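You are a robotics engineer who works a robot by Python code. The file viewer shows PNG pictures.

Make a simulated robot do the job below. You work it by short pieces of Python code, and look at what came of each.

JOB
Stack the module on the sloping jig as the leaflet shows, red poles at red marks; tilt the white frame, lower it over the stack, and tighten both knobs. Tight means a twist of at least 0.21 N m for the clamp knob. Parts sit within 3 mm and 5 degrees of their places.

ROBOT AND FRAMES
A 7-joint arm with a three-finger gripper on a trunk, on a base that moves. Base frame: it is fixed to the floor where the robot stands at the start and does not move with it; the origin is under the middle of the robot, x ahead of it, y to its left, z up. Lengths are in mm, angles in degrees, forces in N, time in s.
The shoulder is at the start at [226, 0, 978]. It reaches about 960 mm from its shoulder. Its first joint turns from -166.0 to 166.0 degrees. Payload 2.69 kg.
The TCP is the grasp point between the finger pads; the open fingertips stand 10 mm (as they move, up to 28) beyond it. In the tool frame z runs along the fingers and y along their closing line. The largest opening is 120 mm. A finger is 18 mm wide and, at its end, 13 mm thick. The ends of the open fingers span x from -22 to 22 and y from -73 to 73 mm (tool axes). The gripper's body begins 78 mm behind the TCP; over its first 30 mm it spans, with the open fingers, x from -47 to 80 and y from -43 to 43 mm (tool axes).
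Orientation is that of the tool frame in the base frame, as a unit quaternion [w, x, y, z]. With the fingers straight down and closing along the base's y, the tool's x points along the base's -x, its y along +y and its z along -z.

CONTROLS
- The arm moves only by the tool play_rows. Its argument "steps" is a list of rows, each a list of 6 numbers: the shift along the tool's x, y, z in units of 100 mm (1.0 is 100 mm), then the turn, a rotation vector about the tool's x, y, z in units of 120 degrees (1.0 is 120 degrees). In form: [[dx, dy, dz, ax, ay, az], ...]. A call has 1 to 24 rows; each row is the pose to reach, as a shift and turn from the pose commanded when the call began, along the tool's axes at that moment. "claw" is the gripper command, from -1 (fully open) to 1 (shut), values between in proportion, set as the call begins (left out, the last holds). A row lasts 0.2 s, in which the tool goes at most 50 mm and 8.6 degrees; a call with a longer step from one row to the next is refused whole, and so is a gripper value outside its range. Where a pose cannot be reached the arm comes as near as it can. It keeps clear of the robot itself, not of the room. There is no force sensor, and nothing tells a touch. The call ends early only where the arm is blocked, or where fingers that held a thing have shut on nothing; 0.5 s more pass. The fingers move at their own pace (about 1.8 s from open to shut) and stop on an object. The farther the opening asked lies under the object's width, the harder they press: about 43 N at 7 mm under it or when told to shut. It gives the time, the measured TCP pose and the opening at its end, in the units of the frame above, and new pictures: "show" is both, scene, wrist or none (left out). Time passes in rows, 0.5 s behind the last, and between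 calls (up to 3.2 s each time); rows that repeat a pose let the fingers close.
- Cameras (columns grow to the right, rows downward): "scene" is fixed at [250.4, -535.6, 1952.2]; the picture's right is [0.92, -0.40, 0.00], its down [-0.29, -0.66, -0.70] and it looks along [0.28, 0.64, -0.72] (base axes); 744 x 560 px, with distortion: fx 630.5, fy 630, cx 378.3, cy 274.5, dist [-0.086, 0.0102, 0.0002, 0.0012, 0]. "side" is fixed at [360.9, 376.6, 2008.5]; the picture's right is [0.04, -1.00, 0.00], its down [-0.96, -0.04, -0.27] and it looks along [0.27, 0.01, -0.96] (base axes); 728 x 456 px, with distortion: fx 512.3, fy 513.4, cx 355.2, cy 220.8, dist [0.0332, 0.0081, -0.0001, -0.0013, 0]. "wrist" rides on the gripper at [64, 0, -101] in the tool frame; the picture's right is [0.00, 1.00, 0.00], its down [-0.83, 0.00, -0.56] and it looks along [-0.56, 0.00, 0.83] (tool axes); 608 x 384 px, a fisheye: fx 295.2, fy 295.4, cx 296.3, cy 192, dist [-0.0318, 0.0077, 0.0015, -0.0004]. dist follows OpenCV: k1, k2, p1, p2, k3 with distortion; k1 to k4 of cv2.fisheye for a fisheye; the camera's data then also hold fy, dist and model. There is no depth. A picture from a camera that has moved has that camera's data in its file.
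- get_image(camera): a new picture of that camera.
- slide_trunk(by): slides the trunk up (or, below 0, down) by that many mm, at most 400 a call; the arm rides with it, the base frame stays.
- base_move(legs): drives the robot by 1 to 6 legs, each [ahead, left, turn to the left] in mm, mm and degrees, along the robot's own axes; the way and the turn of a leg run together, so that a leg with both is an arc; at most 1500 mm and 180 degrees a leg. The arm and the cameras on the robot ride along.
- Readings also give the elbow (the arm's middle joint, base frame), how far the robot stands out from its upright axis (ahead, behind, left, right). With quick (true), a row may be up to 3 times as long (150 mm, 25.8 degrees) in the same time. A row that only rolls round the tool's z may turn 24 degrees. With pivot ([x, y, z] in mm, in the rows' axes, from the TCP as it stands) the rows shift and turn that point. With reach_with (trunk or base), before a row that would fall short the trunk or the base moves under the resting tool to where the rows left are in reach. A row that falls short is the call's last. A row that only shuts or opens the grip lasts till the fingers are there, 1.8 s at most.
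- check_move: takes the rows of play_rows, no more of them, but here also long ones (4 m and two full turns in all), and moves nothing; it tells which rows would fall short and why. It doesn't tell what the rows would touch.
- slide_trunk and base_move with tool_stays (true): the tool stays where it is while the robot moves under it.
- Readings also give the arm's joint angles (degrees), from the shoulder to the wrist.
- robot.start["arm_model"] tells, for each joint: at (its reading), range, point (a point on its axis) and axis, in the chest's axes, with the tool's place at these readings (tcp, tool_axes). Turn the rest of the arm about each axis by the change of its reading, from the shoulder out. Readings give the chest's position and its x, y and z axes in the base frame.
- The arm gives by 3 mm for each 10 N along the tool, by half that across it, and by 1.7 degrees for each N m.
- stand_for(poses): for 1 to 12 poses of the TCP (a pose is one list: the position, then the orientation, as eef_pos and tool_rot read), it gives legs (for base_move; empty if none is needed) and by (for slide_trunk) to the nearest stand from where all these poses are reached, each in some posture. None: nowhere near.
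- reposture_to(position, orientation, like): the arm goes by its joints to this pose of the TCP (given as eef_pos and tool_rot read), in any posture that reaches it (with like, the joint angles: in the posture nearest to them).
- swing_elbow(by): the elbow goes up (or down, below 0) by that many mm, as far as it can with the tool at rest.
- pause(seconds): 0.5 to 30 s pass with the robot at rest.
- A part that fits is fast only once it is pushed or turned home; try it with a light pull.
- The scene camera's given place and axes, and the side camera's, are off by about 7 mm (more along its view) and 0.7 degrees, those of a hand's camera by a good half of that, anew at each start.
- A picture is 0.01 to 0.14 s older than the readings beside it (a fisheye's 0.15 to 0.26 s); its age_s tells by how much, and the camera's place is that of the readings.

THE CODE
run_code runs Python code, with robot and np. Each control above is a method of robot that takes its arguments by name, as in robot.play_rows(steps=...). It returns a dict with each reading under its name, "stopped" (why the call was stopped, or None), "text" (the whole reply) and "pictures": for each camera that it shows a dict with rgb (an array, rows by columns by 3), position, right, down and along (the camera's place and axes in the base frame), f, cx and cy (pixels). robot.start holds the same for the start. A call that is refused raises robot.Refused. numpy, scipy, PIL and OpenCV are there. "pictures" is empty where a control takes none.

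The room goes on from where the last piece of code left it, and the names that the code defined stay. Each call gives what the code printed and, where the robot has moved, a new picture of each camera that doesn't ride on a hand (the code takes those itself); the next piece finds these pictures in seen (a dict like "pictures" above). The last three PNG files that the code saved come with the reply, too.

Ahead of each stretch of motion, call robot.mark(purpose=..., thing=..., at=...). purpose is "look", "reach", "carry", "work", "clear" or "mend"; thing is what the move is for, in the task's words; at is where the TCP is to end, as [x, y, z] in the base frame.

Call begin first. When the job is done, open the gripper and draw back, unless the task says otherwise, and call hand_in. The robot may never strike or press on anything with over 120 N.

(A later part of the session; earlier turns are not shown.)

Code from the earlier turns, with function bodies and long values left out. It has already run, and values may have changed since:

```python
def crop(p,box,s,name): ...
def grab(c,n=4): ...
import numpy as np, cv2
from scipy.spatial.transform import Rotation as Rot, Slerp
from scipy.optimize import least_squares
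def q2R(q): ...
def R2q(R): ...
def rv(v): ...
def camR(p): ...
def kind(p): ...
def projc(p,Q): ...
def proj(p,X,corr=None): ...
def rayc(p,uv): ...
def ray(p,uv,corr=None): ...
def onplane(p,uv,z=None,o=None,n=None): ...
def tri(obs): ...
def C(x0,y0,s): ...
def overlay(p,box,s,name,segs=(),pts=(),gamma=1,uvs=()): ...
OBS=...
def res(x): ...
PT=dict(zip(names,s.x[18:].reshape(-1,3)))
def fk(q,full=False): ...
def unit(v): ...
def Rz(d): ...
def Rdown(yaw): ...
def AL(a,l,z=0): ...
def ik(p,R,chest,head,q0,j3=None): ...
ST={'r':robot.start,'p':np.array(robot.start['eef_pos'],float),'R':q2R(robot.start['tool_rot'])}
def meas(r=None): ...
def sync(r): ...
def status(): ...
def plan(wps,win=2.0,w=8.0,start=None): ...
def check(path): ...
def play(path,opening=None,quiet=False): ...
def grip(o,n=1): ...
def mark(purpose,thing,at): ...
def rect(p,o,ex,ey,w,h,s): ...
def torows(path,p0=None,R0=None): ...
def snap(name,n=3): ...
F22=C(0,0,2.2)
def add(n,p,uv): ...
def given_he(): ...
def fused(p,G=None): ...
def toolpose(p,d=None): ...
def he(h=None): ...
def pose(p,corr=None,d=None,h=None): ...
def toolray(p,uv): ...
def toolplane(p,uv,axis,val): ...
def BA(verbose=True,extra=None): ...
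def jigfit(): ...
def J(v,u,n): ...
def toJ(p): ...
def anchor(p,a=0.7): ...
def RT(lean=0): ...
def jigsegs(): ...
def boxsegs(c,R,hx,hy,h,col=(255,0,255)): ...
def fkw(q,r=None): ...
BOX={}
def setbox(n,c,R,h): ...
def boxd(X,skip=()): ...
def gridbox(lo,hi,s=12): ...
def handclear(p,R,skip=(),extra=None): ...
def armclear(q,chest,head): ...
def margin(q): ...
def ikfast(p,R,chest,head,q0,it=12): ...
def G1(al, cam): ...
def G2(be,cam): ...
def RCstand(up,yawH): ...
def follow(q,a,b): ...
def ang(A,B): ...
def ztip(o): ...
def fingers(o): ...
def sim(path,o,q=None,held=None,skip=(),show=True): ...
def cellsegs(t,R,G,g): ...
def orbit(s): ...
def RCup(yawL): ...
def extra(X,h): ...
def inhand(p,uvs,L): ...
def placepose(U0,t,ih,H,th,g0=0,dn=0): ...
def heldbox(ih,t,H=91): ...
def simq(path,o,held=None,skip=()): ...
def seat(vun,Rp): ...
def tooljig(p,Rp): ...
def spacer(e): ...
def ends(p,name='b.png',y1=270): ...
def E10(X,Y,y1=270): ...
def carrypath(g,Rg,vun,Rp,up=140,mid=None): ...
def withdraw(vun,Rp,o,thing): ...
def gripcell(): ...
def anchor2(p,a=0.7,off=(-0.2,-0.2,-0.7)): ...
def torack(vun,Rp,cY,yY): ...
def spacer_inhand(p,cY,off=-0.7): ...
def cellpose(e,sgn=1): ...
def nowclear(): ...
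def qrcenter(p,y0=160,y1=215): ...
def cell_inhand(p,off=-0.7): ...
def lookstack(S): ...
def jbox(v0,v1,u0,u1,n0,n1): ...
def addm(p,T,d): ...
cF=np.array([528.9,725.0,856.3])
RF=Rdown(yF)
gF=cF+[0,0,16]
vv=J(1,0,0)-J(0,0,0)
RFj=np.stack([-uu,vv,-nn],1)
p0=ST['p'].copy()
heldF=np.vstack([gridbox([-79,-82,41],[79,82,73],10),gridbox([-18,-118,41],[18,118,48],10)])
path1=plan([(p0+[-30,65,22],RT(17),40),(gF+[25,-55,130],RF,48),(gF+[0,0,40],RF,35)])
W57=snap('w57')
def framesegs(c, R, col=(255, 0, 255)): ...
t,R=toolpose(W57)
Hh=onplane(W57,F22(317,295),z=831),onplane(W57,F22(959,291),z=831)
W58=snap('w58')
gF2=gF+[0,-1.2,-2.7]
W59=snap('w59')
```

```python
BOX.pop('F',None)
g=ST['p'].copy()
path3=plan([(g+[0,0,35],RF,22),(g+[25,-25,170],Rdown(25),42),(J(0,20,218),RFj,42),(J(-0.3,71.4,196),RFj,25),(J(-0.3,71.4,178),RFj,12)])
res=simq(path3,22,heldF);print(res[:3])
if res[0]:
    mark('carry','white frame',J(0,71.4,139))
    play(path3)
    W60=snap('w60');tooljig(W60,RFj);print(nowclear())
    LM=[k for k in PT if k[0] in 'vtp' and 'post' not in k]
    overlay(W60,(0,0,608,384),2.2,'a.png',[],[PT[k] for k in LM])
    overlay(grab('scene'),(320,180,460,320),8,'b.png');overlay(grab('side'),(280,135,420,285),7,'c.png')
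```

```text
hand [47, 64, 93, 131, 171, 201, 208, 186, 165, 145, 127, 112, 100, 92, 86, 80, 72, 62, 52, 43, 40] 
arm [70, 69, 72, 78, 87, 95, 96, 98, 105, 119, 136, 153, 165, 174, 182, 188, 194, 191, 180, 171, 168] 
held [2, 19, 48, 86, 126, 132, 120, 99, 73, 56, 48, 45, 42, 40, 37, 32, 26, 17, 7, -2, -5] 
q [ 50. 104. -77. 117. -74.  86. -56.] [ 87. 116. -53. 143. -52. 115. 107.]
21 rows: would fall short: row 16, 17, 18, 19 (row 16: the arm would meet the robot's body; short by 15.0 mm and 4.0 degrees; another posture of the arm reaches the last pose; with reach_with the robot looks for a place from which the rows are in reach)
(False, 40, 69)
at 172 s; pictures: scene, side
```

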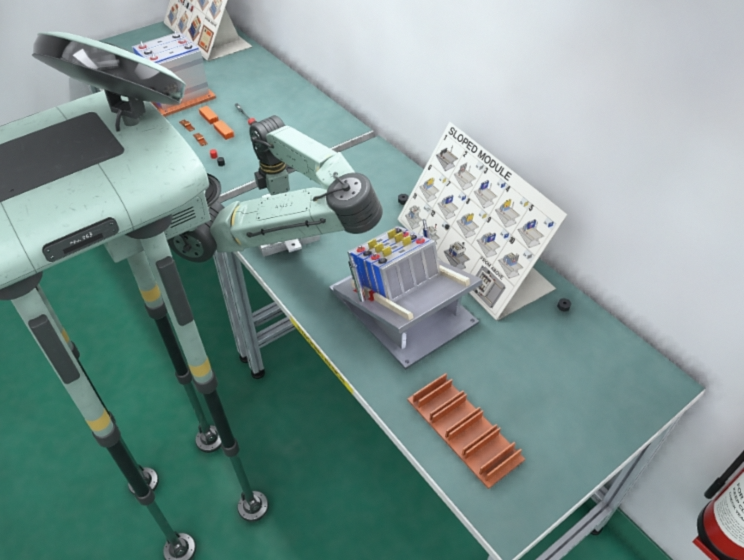

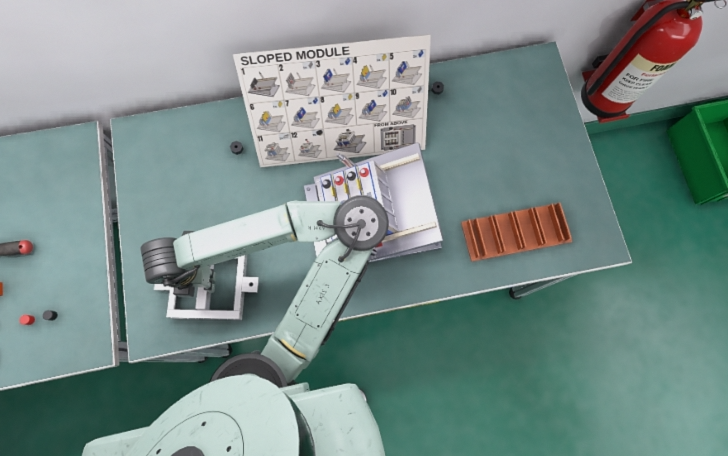

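```python
def fp(n1,u1,n2,up=170,R1=RFj):
    return plan([(g+[0,0,35],RF,22),(g+[25,-25,up],Rdown(25),42),(J(0,u1,n1),R1,42),(J(-0.3,71.4,n2),RFj,25),(J(-0.3,71.4,178),RFj,12)])
for a in [(205,20,196),(200,20,194),(200,0,194,150),(196,30,192,150),(205,-20,196,130)]:
    P=fp(*a);print(a);check(P)
print([(toJ(p).round(),round(ang(R,RFj)) if ang.__code__.co_argcount==2 else 0) for p,R in path3])
```

```text
(205, 20, 196)
21 rows: every row is in reach
(200, 20, 194)
21 rows: every row is in reach
(200, 0, 194, 150)
21 rows: every row is in reach
(196, 30, 192, 150)
20 rows: every row is in reach
(205, -20, 196, 130)
22 rows: every row is in reach
[(array([ -91., -290.,  141.]), 104), (array([ -91., -284.,  156.]), 104), (array([ -88., -269.,  183.]), 101), (array([ -83., -248.,  215.]), 94), (array([ -78., -226.,  249.]), 87), (array([ -72., -203.,  273.]), 80), (array([ -65., -181.,  277.]), 73), (array([ -58., -159.,  271.]), 65), (array([ -51., -137.,  264.]), 57), (array([ -44., -115.,  258.]), 49), (array([-37., -94., 251.]), 41), (array([-30., -72., 245.]), 33), (array([-23., -50., 239.]), 25), (array([-16., -28., 232.]), 17), (array([ -8.,  -6., 226.]), 9), (array([ -3.,  16., 219.]), 3), (array([ -0.,  38., 210.]), 0), (array([ -0.,  59., 200.]), 0), (array([ -0.,  70., 190.]), 0), (array([ -0.,  71., 181.]), 0), (array([ -0.,  71., 178.]), 0)]
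at 172 s; pictures: scene, side
```

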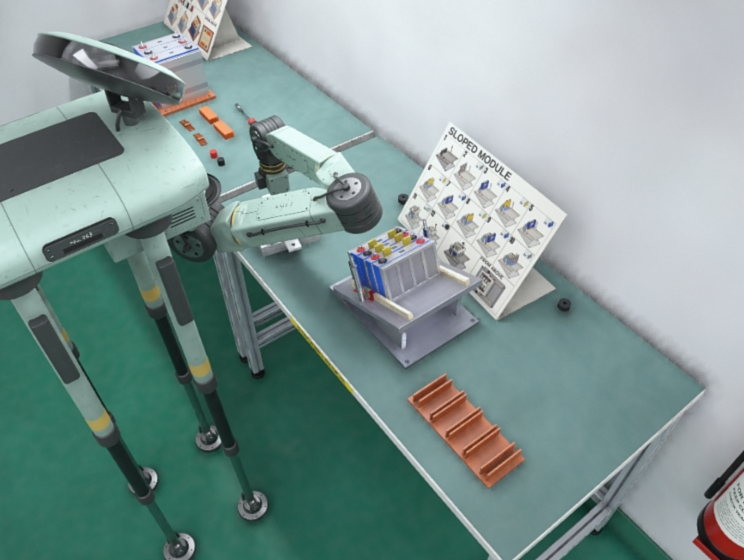

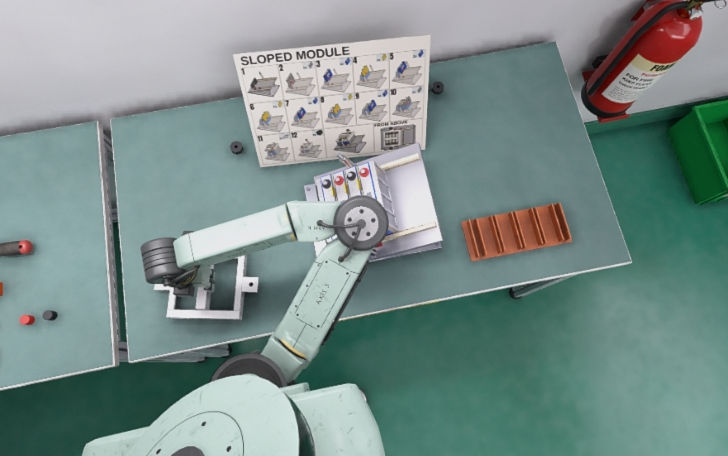

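```python
path3=fp(201,5,195,150)
res=simq(path3,22,heldF);print(res[:3]);print([toJ(p).round() for p,R in path3[-7:]])
if res[0]:
    mark('carry','white frame',J(0,71.4,139))
    play(path3)
    W60=snap('w60');tooljig(W60,RFj);print(nowclear())
    LM=[k for k in PT if k[0] in 'vtp' and 'post' not in k]
    overlay(W60,(0,0,608,384),2.2,'a.png',[],[PT[k] for k in LM])
    overlay(grab('scene'),(320,180,460,320),8,'b.png');overlay(grab('side'),(280,135,420,285),7,'c.png')
```

```text
hand [47, 64, 92, 128, 164, 186, 193, 175, 153, 132, 114, 97, 83, 73, 67, 63, 60, 58, 51, 43, 40] 
arm [70, 69, 72, 75, 82, 86, 87, 91, 100, 112, 127, 142, 157, 166, 174, 182, 189, 186, 179, 171, 168] 
held [2, 19, 47, 83, 119, 126, 109, 88, 61, 40, 29, 26, 24, 22, 20, 17, 15, 13, 6, -2, -5] 
q [ 50. 104. -77. 117. -74.  86. -56.] [ 87. 116. -55. 143. -54. 114. 107.]
21 rows: every row is in reach
(True, 40, 69)
[array([ -6., -13., 207.]), array([ -1.,   9., 202.]), array([ -0.,  33., 198.]), array([ -0.,  56., 196.]), array([ -0.,  69., 189.]), array([ -0.,  71., 181.]), array([ -0.,  71., 178.])]
t 176.8 stopped None pos [ 689.2  433.1 1039.9] open 22.3 | meas-cmd(tool) [ 3.66 -1.03 -1.83] [0.12 0.22 0.15]
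   q [85.6, 112.9, -64.5, 117.9, -74.6, 112.8, -54.1] elbow [437.3, 249.6, 1182.1] base [92.3, 498.2, 13.3] chest [212.0, 527.2, 1028.3]
tool in jig [ -0.93  67.1  179.7 ] [0.09 0.19 0.05] fk [ -1.3   67.41 180.59] [0.06 0.09 0.06]
(172, 'stack')
at 177 s; pictures: scene, side, a.png, b.png, c.png
```

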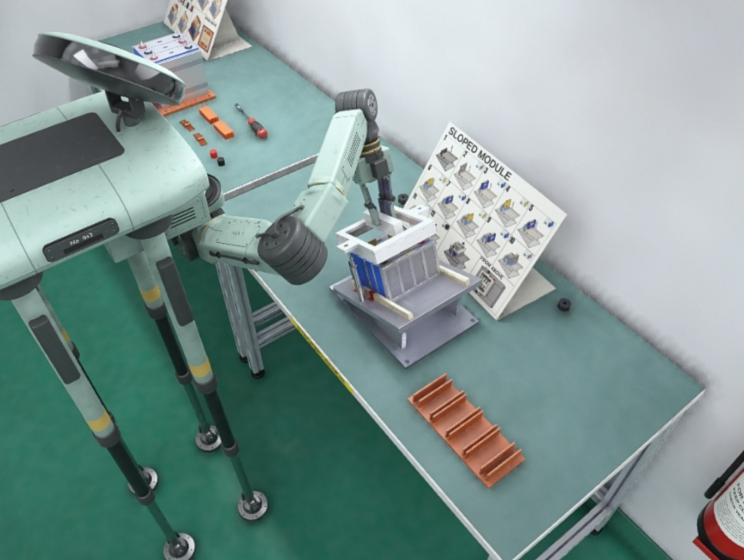

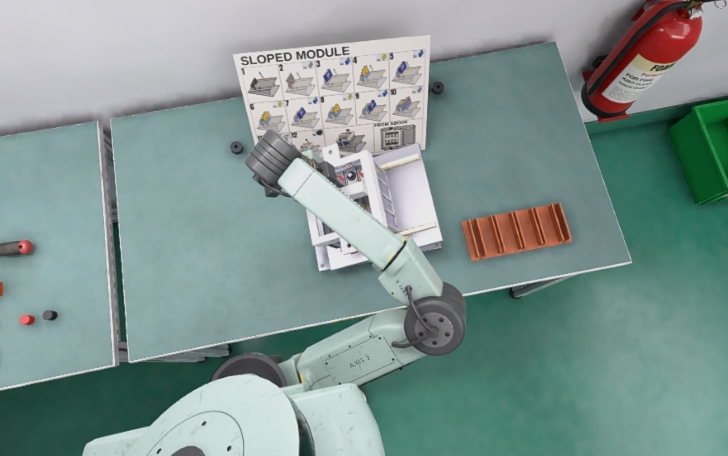

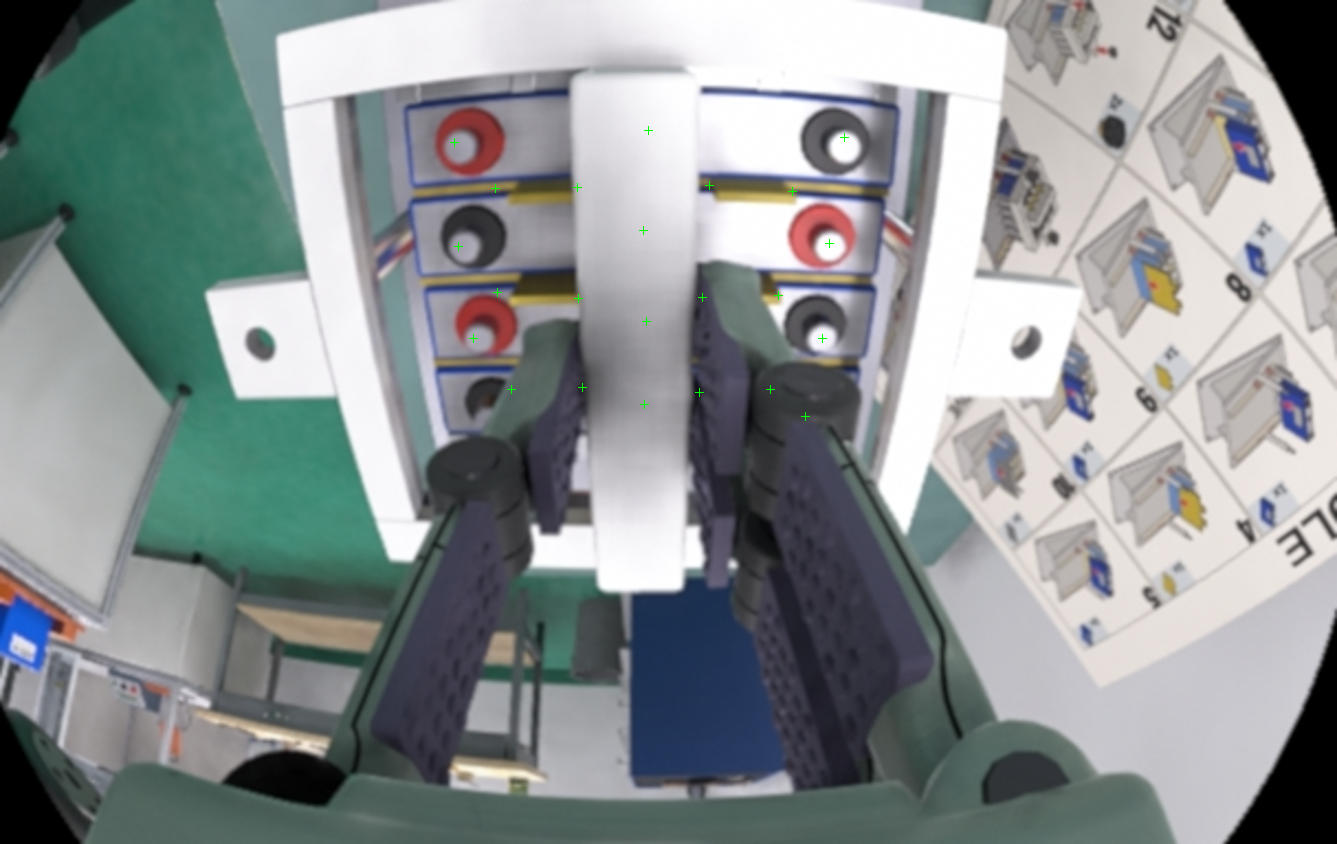

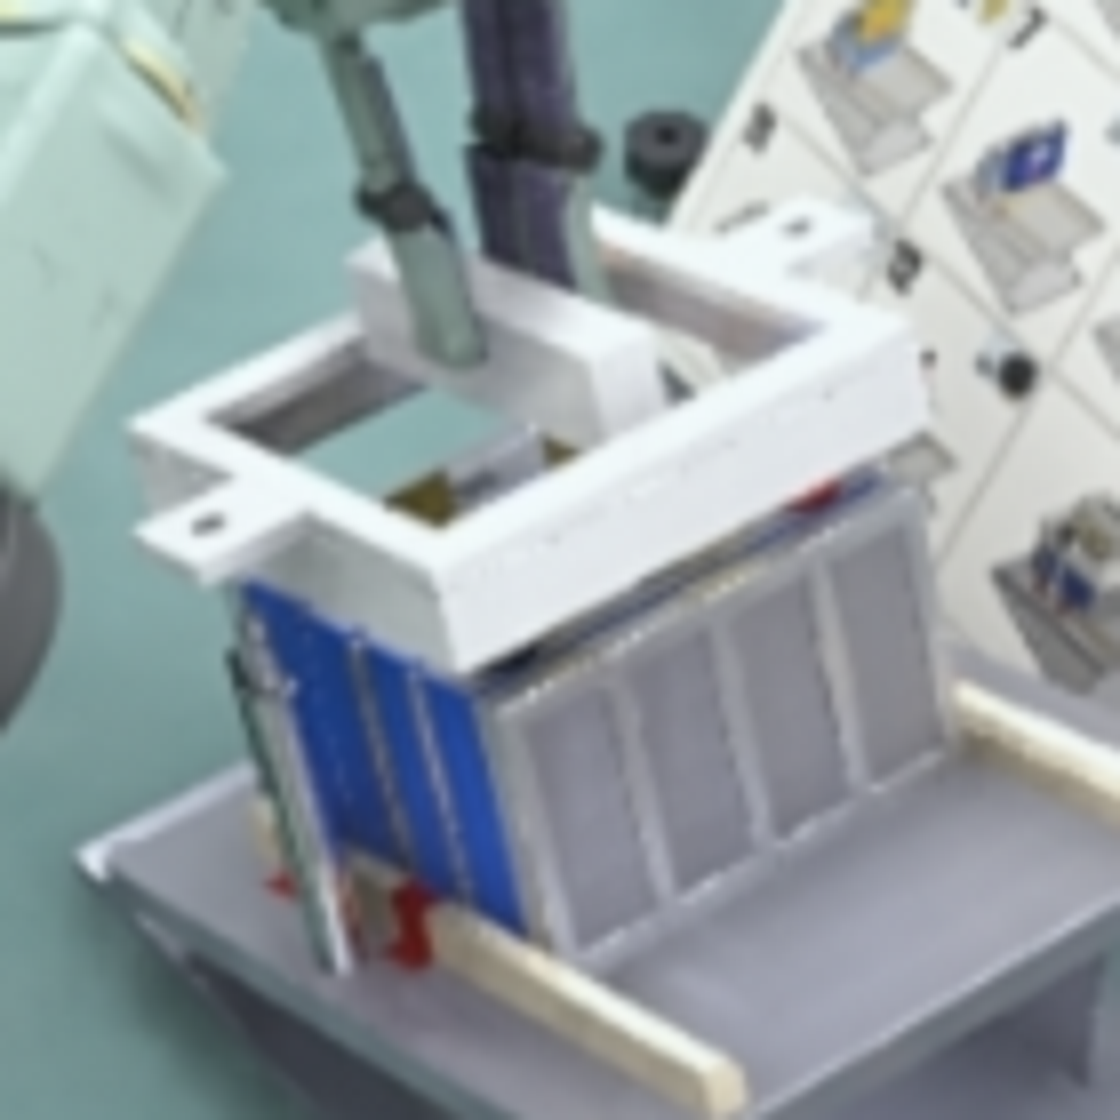

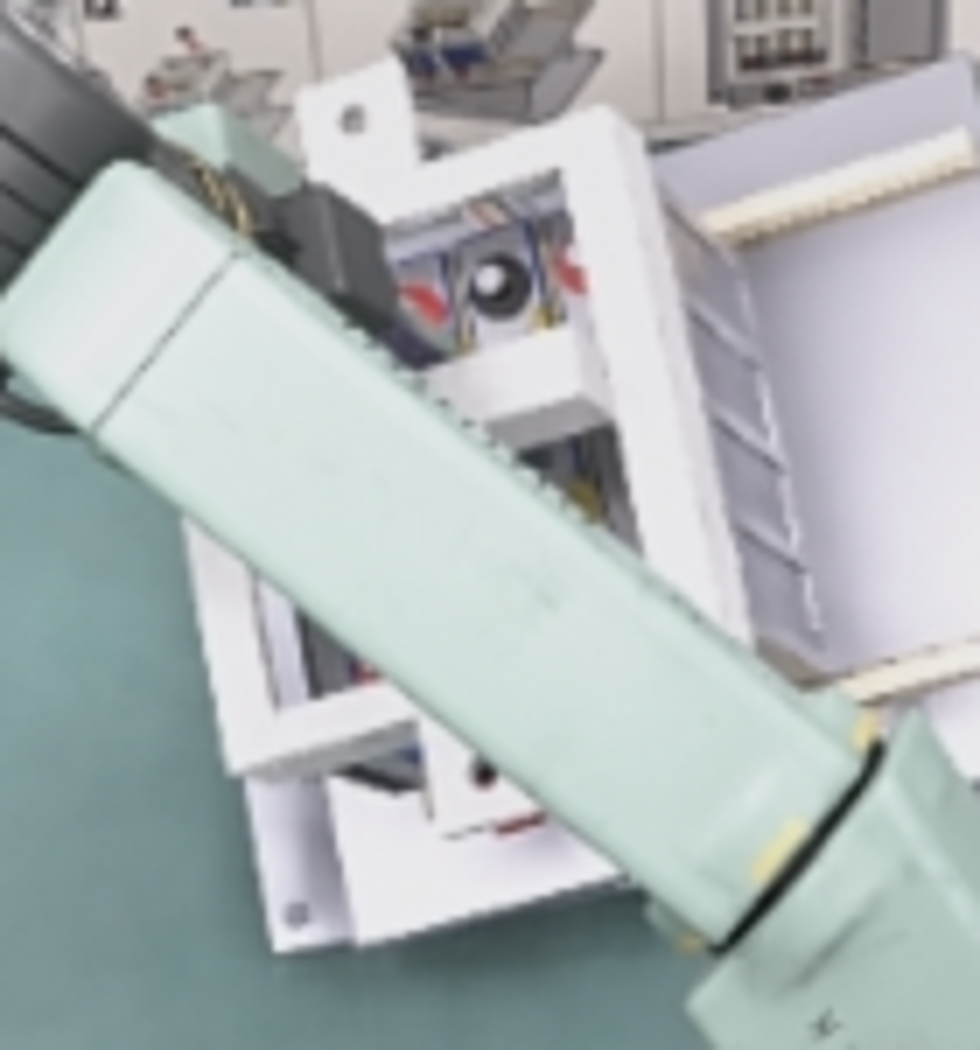

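```python
W60['rgb']=grab('wrist',10)['rgb']
crop(W60,(85,0,285,200),6.5,'a.png');crop(W60,(305,0,505,200),6.5,'b.png');crop(W60,(160,200,430,285),5,'c.png')
```

```text
at 177 s; pictures: a.png, b.png, c.png
```

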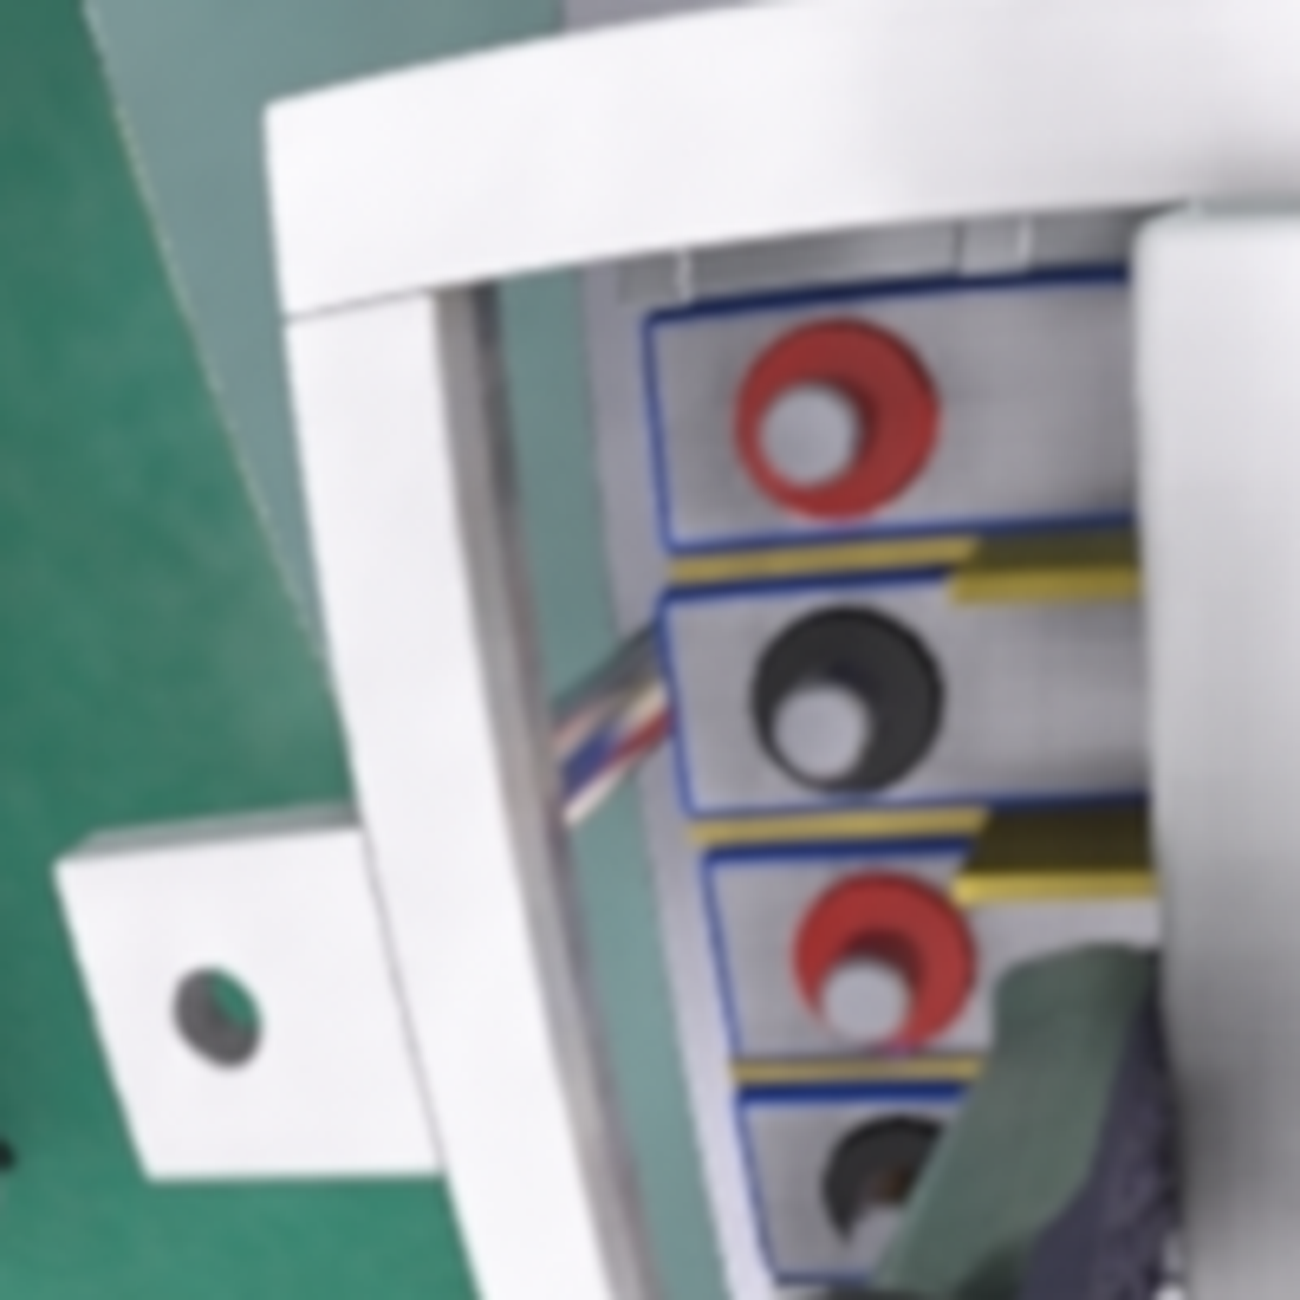

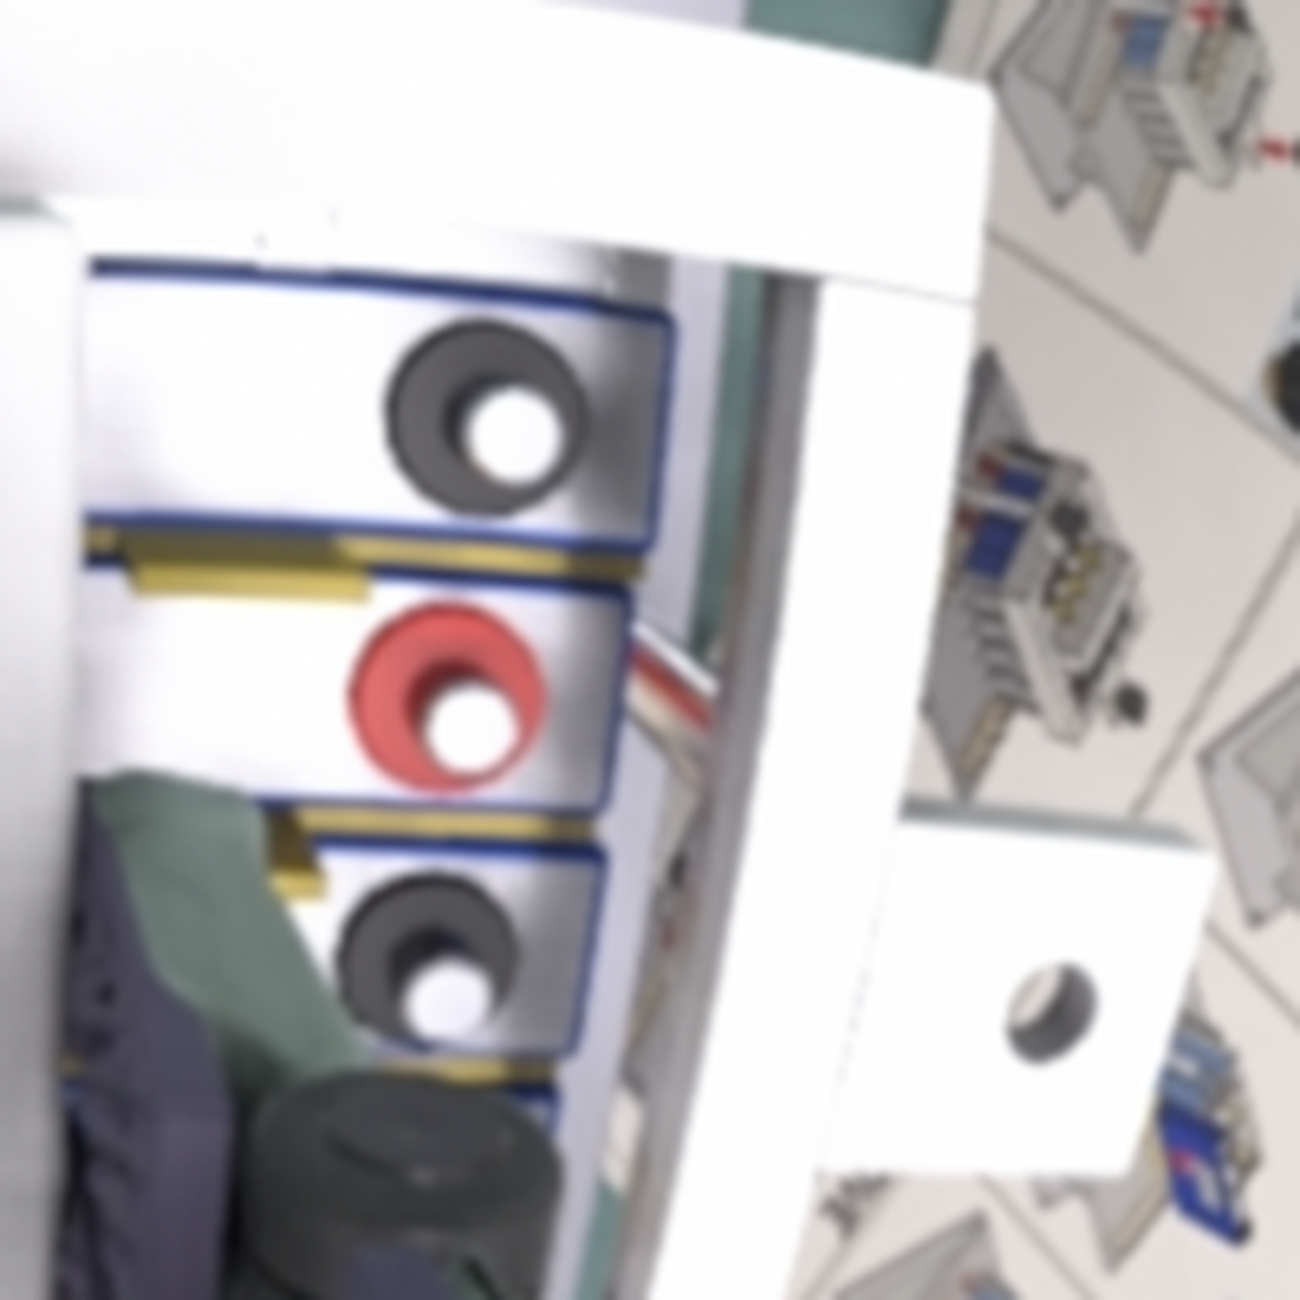

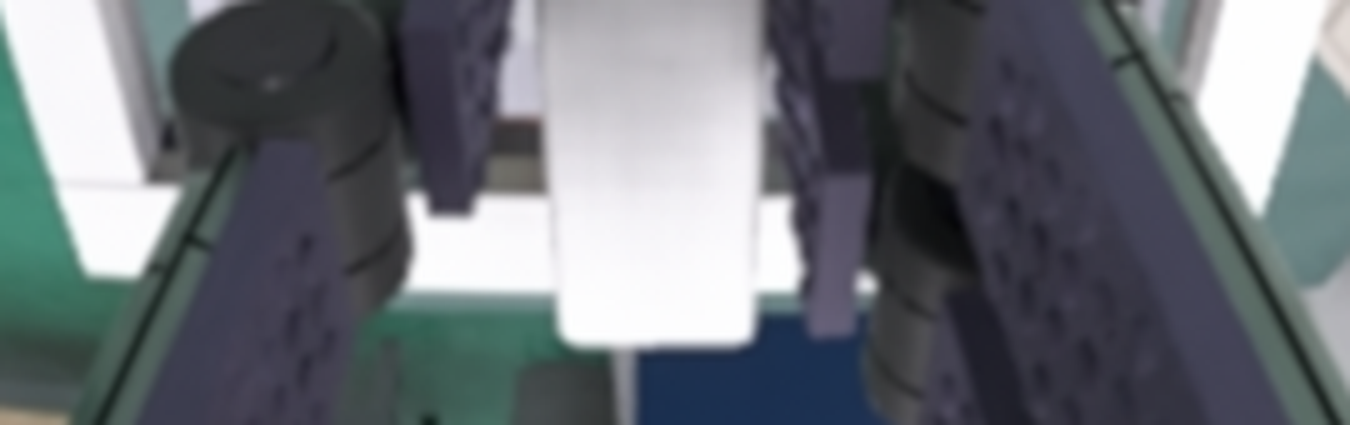

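```python
A_=C(85,0,6.5);B_=C(305,0,6.5);C_=C(160,200,5)
addm(W60,A_,{'pn1':(807,435),'pn2':(819,729),'pn3':(863,1000),'t1d':(948,590),'t2d':(952,890)})
addm(W60,B_,{'pf1':(514,434),'pf2':(471,727),'pf3':(448,1001),'t1a':(371,587),'t1b':(131,581),'t2a':(328,887)})
import io,contextlib
def BAq():
    with contextlib.redirect_stdout(io.StringIO()): BA(False,extra)
BAq()
for k in ['pn1','pn2','pn3','pf1','pf2','pf3','pf4','t1a','t1d','t2a','t2d','postn_tip','postf_tip']: print(k,toJ(PT[k]).round(1),[float(np.round(np.linalg.norm(np.ravel(proj(p,PT[k]))-uv),1)) for p,uv in OBS[k]])
tooljig(W60,RFj);print(he())
FM=[((79,-82.2,0),A_(264,106)),((60.5,-67.5,0),A_(433,290)),((60.5,-82.2,0),A_(285,322)),((0,-102.5,0),A_(217,1017)),((18,-118,0),A_(52,863)),((-18,-118,0),A_(148,1180)),
((79,82.2,0),B_(995,88)),((60.5,67.5,0),B_(818,276)),((60.5,82.2,0),B_(976,303)),((0,102.5,0),B_(1051,1012)),((18,118,0),B_(1218,853)),((-18,118,0),B_(1125,1175)),
((-79,-82.2,0),C_(85,276)),((-60.5,-67.5,0),C_(143,185)),((-60.5,-11,-26),C_(560,349)),((-60.5,11,-26),C_(755,347))]
def framefit(W,FM,free=True):
    t,R=toolpose(W);M=np.array([m for m,_ in FM],float);U=np.array([u for _,u in FM])
    def f(x):
        X=t+(x[:3]+M@rv(x[3:6]).T)@R.T
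        return np.r_[(proj(W,X)-U).ravel()/0.4,x[3:6]/1.0]
    s=least_squares(f,[0,0,41,0,0,0]);print('in hand',s.x,'res',(s.fun[:-3]*0.4).round(1))
    return s.x
xh=framefit(W60,FM)
def frameinjig(W,xh):
    t,R=toolpose(W);Rf=R@rv(xh[3:]);c=t+R@xh[:3]
    print('centre',toJ(c),'near hole',toJ(c+Rf@[0,-102.5,0]),'far hole',toJ(c+Rf@[0,102.5,0]),'rot',np.degrees(Rot.from_matrix(RFj.T@Rf).as_rotvec()))
    return c,Rf
c_,Rf_=frameinjig(W60,xh)
print('holes',[toJ(onplane(W60,uv,o=c_,n=Rf_[:,2])) for uv in (A_(217,1017),B_(1051,1012))])
print('hole size',[toJ(onplane(W60,A_(*uv),o=c_,n=Rf_[:,2])) for uv in ((205,966),(230,1068),(175,1017),(261,1017))])
print('posts',[toJ(onplane(W60,A_(*uv),o=J(-102.3,0,0),n=vv)) for uv in ((553,700),(657,622),(568,826),(675,733))],[toJ(onplane(W60,B_(*uv),o=J(102.3,0,0),n=vv)) for uv in ((635,620),(718,688),(630,722),(700,772))])
```

```text
pn1 [-51.7  26.1 102.2] [0.4, 0.3, 0.2]
pn2 [-53.6  56.1 101.8] [0.1, 0.0, 0.1]
pn3 [-52.7  86.4 101.4] [0.1, 0.2, 0.1]
pf1 [ 54.9  26.1 102. ] [1.0, 0.4, 0.2, 0.4, 0.7]
pf2 [ 52.9  56.  102.5] [0.4, 0.2, 0.3, 0.4, 0.3]
pf3 [ 54.   86.2 102.4] [0.3, 0.2, 0.2, 0.2, 0.4]
pf4 [ 52.6 115.7 101.7] [0.6, 0.3, 0.3, 0.3]
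t1a [ 39.8  40.8 109.1] [0.0, 0.1, 0.1, 0.2]
t1d [-37.7  40.8 110. ] [0.6, 0.2, 0.4, 0.4]
t2a [ 37.9  71.  109.1] [0.1, 0.0, 0.2, 0.4]
t2d [-40.   71.  109.4] [0.6, 0.5, 0.7, 0.5]
postn_tip [-102.7   71.6  112.4] [0.3, 0.5, 0.9, 0.4, 0.4, 0.4, 0.1]
postf_tip [101.9  72.7 114.3] [0.8, 0.7, 0.6, 0.5, 0.3]
tool in jig [ -1.67  66.75 181.1 ] [0.1  0.21 0.05] fk [ -1.3   67.41 180.59] [0.06 0.09 0.06]
(array([[ 0.  , -0.83, -0.55],
       [ 1.  , -0.  ,  0.  ],
       [-0.  , -0.55,  0.83]]), array([ 65.91,   2.36, -97.44]))
in hand [ 0.52 -0.09 39.96 -0.1  -0.52 -0.  ] res [-0.7 -0.5  0.7  0.1 -0.8  0.2  0.5 -0.  -0.3 -1.7  0.3  1.2  0.1 -0.3 -0.7  0.3  0.1  0.9 -0.5 -0.1  0.6 -1.5 -0.2  1.3 -0.2  0.3  1.1 -0.  -0.1 -0.3 -0.
  0.2]
centre [ -1.83  66.08 141.14] near hole [-104.33   66.    141.15] far hole [100.67  66.16 141.14] rot [ 0.   -0.31  0.05]
holes [array([-104.75,   65.98,  141.15]), array([101.07,  66.22, 141.14])]
hole size [array([-104.53,   60.8 ,  141.12]), array([-104.91,   71.28,  141.18]), array([-109.81,   65.68,  141.15]), array([-99.61,  66.27, 141.15])]
posts [array([-102.3 ,   62.96,   58.46]), array([-102.3 ,   63.64,   18.58]), array([-102.3 ,   79.64,   60.19]), array([-102.3 ,   81.4 ,   17.25])] [array([102.3 ,  65.02,  14.48]), array([102.3 ,  65.05,  48.48]), array([102.3 ,  80.03,  17.74]), array([102.3 ,  77.62,  46.62])]
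at 177 s; pictures: none, as the robot has not moved
```

```python
RFj2=RFj@rv([0,0.25,0])
cv_=np.array([1.3,77.2,161.0])
play(plan([(J(cv_[0],cv_[1],171),RFj2,8),(J(*cv_),RFj2,6)],win=1.5))
W61=snap('w61',8);tooljig(W61,RFj)
import cv2
def track(Wa,Wb,uv,guess=None,h=7,s=6,k=4):
    # follows a patch from one picture to the next, to a fraction of a pixel
    ga=cv2.resize(Wa['rgb'].astype(np.float32),None,fx=k,fy=k,interpolation=cv2.INTER_CUBIC);gb=cv2.resize(Wb['rgb'].astype(np.float32),None,fx=k,fy=k,interpolation=cv2.INTER_CUBIC)
    guess=uv if guess is None else guess
    a=np.round((np.array(uv)+.5)*k-.5).astype(int);b=np.round((np.array(guess)+.5)*k-.5).astype(int)
    T=ga[a[1]-h*k:a[1]+h*k+1,a[0]-h*k:a[0]+h*k+1];S=gb[b[1]-(h+s)*k:b[1]+(h+s)*k+1,b[0]-(h+s)*k:b[0]+(h+s)*k+1]
    m=cv2.matchTemplate(S,T,cv2.TM_CCOEFF_NORMED);j,i=np.unravel_index(m.argmax(),m.shape)
    return np.array(uv)+(b+[i-s*k,j-s*k]-a)/k,m.max()
for m,uv in FM[:12:3]: print(m,track(W60,W61,uv)[0]-uv)
overlay(W61,(85,0,285,200),6.5,'a.png',[],[PT[k] for k in LM]);overlay(W61,(305,0,505,200),6.5,'b.png',[],[PT[k] for k in LM])
overlay(grab('scene',8),(325,200,450,320),9,'c.png')
```

```text
t 178.2 stopped None pos [ 694.2  422.8 1026.2] open 22.3 | meas-cmd(tool) [ 3.97 -0.09 -2.02] [ 0.12 -0.03  0.15]
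   q [86.4, 111.4, -66.3, 118.3, -77.0, 111.7, -55.4] elbow [433.3, 245.0, 1170.7] base [92.3, 498.2, 13.3] chest [211.9, 527.2, 1028.4]
tool in jig [  1.27  73.3  162.02] [0.11 0.17 0.14] fk [  1.42  73.62 162.42] [0.05 0.09 0.06]
(79, -82.2, 0) [0. 0.]
(0, -102.5, 0) [0. 0.]
(79, 82.2, 0) [0.5  1.25]
(0, 102.5, 0) [ 0.   -0.25]
at 178 s; pictures: scene, side, a.png, b.png, c.png
```

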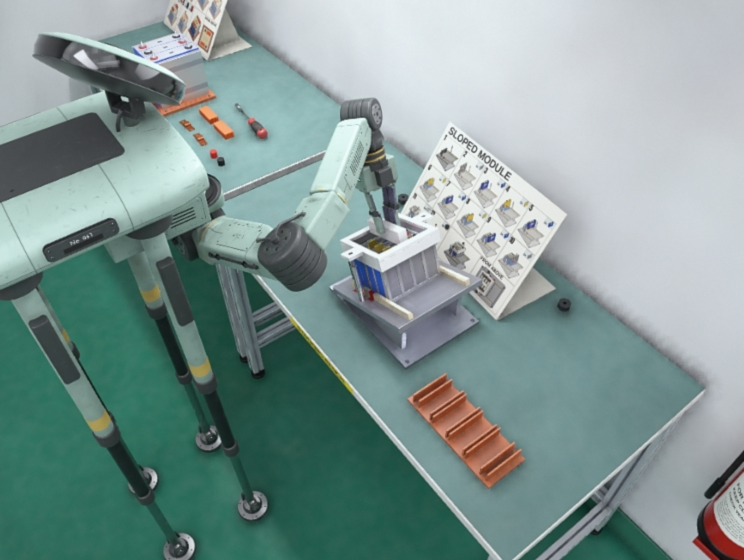

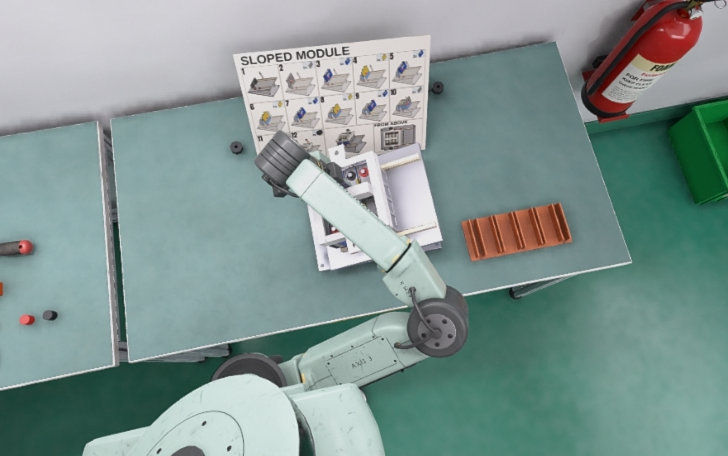

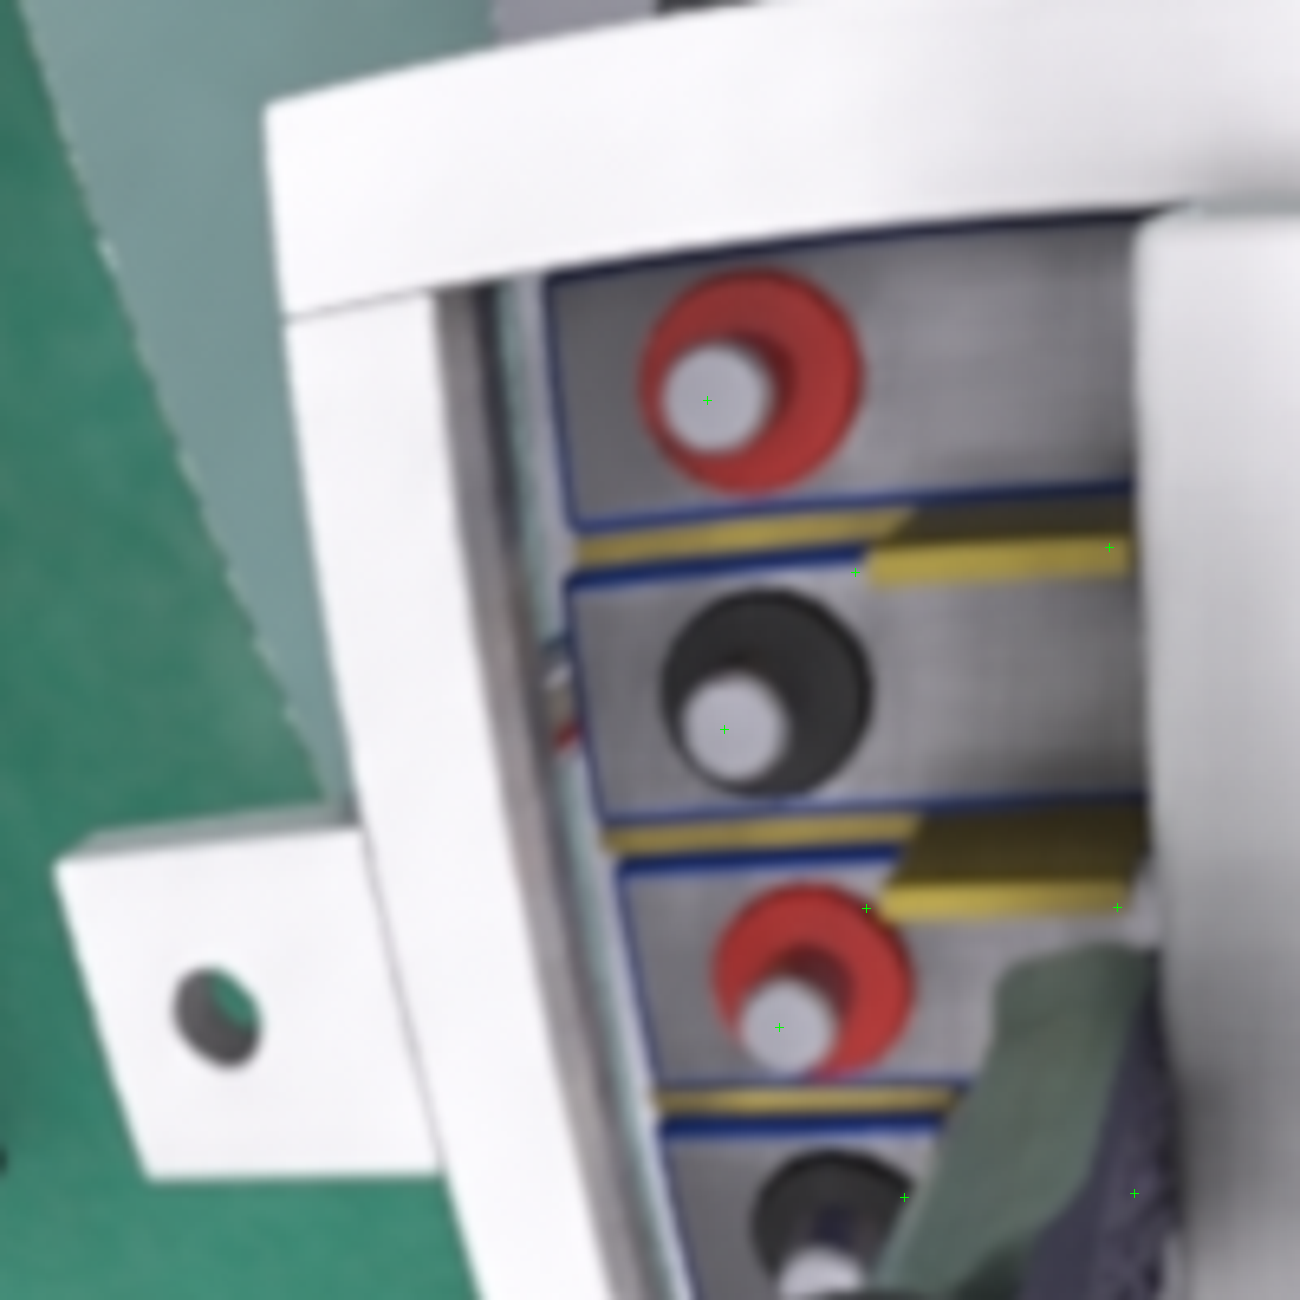

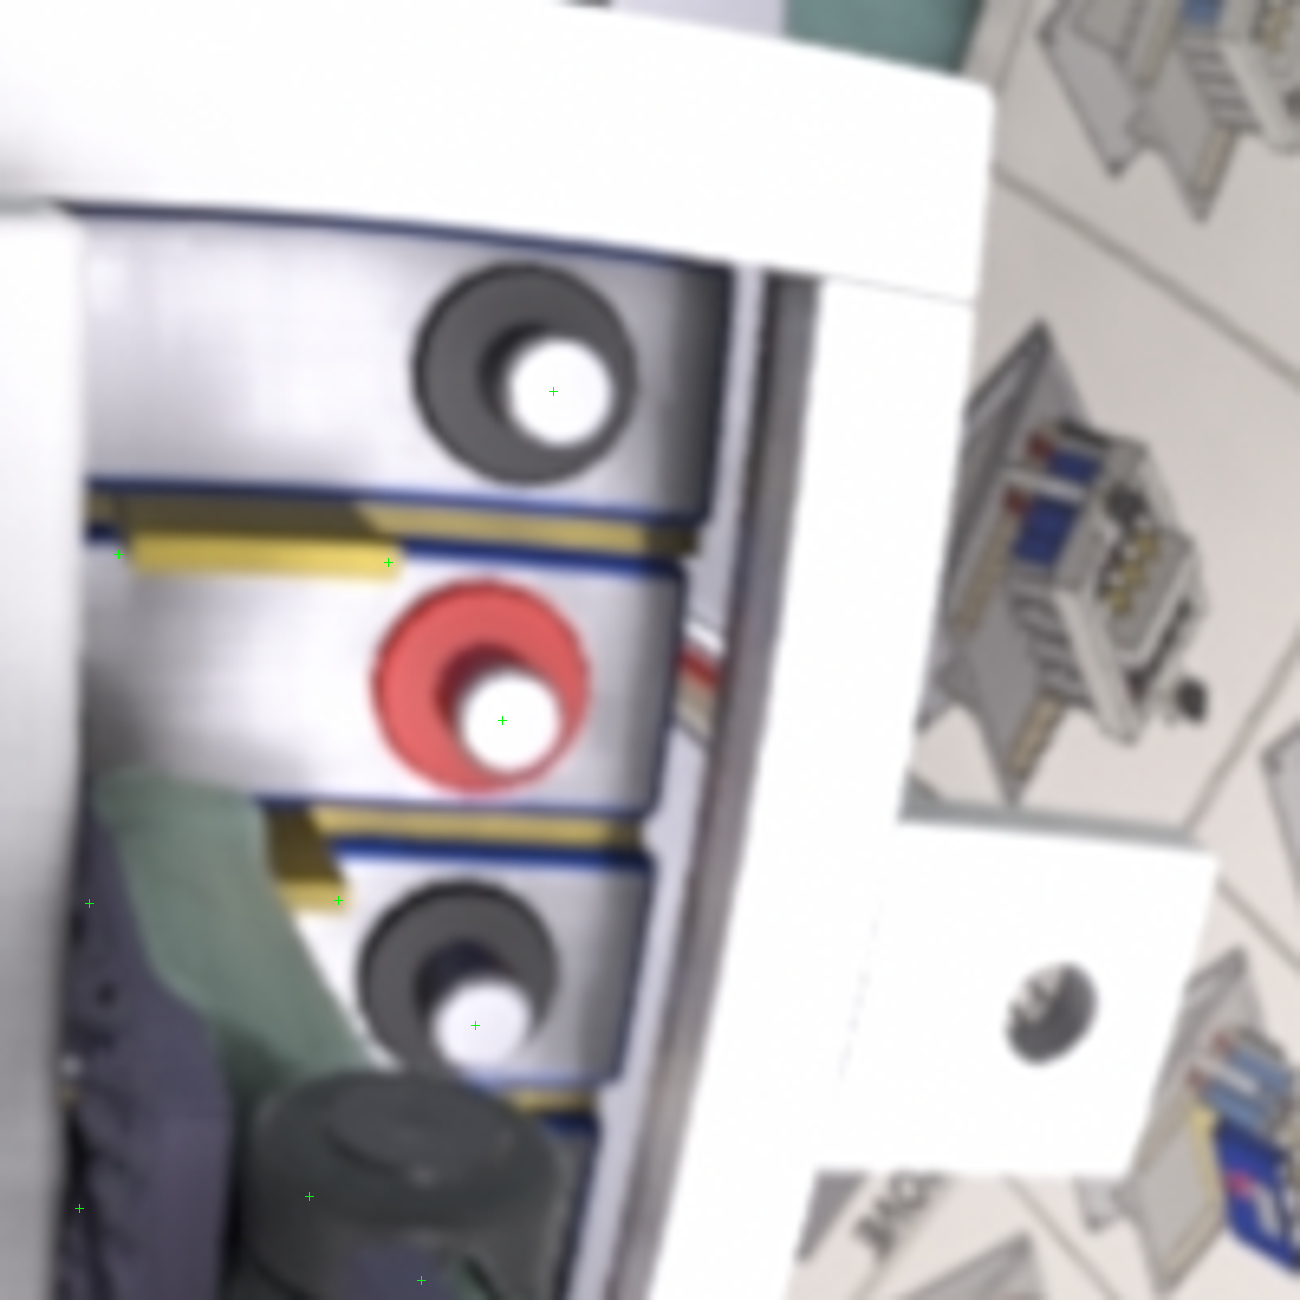

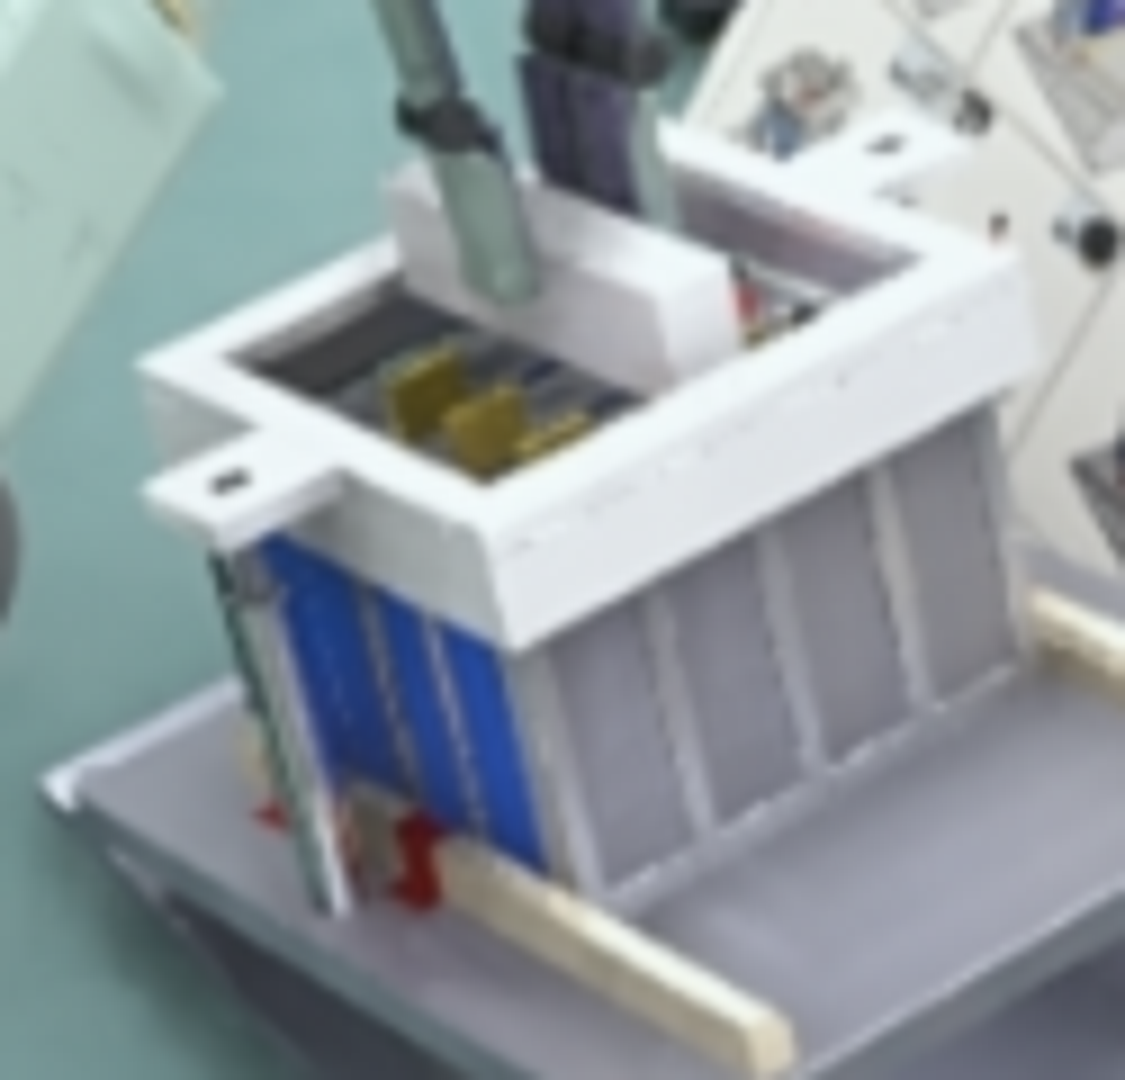

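```python
addm(W61,A_,{'pn1':(716,398),'pn2':(734,726),'pn3':(788,1025),'t1d':(868,570),'t1c':(1131,553),'t2d':(879,906),'t2c':(1133,897)})
addm(W61,B_,{'pf1':(561,392),'pf2':(510,720),'pf3':(483,1027),'t1a':(401,562),'t1b':(130,553),'t2a':(350,898)})
BAq();tooljig(W61,RFj)
xh=framefit(W61,FM);frameinjig(W61,xh)
for k in ['pn1','pn2','pn3','pf1','pf2','pf3','pf4','t1a','t1d','t2a','t2c','t2d','postn_tip','postf_tip']: print(k,toJ(PT[k]).round(1))
```

```text
tool in jig [  0.49  73.47 162.35] [0.11 0.17 0.11] fk [  1.42  73.62 162.42] [0.05 0.09 0.06]
in hand [ 0.56 -0.09 40.08 -0.11 -0.53  0.  ] res [-0.7 -0.5  0.7  0.1 -0.8  0.2  0.5 -0.  -0.3 -1.7  0.3  1.2  0.1 -0.3 -0.7  0.3  0.1  0.9 -0.5 -0.1  0.6 -1.5 -0.2  1.3 -0.2  0.3  1.1 -0.1 -0.1 -0.3 -0.
  0.2]
centre [  0.32  72.78 122.27] near hole [-102.18   72.58  122.28] far hole [102.82  72.98 122.27] rot [ 0.   -0.35  0.11]
pn1 [-51.6  26.1 102.2]
pn2 [-53.5  56.1 101.8]
pn3 [-52.6  86.4 101.3]
pf1 [ 55.   26.3 101.8]
pf2 [ 53.   56.1 102.3]
pf3 [ 54.1  86.4 102.4]
pf4 [ 52.8 115.6 101.5]
t1a [ 40.   40.9 109. ]
t1d [-37.5  40.9 109.9]
t2a [ 38.2  71.  109. ]
t2c [-17.7  71.1 109.3]
t2d [-39.8  71.  109.4]
postn_tip [-102.6   71.5  112.3]
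postf_tip [102.   72.7 114.2]
at 178 s; pictures: none, as the robot has not moved
```

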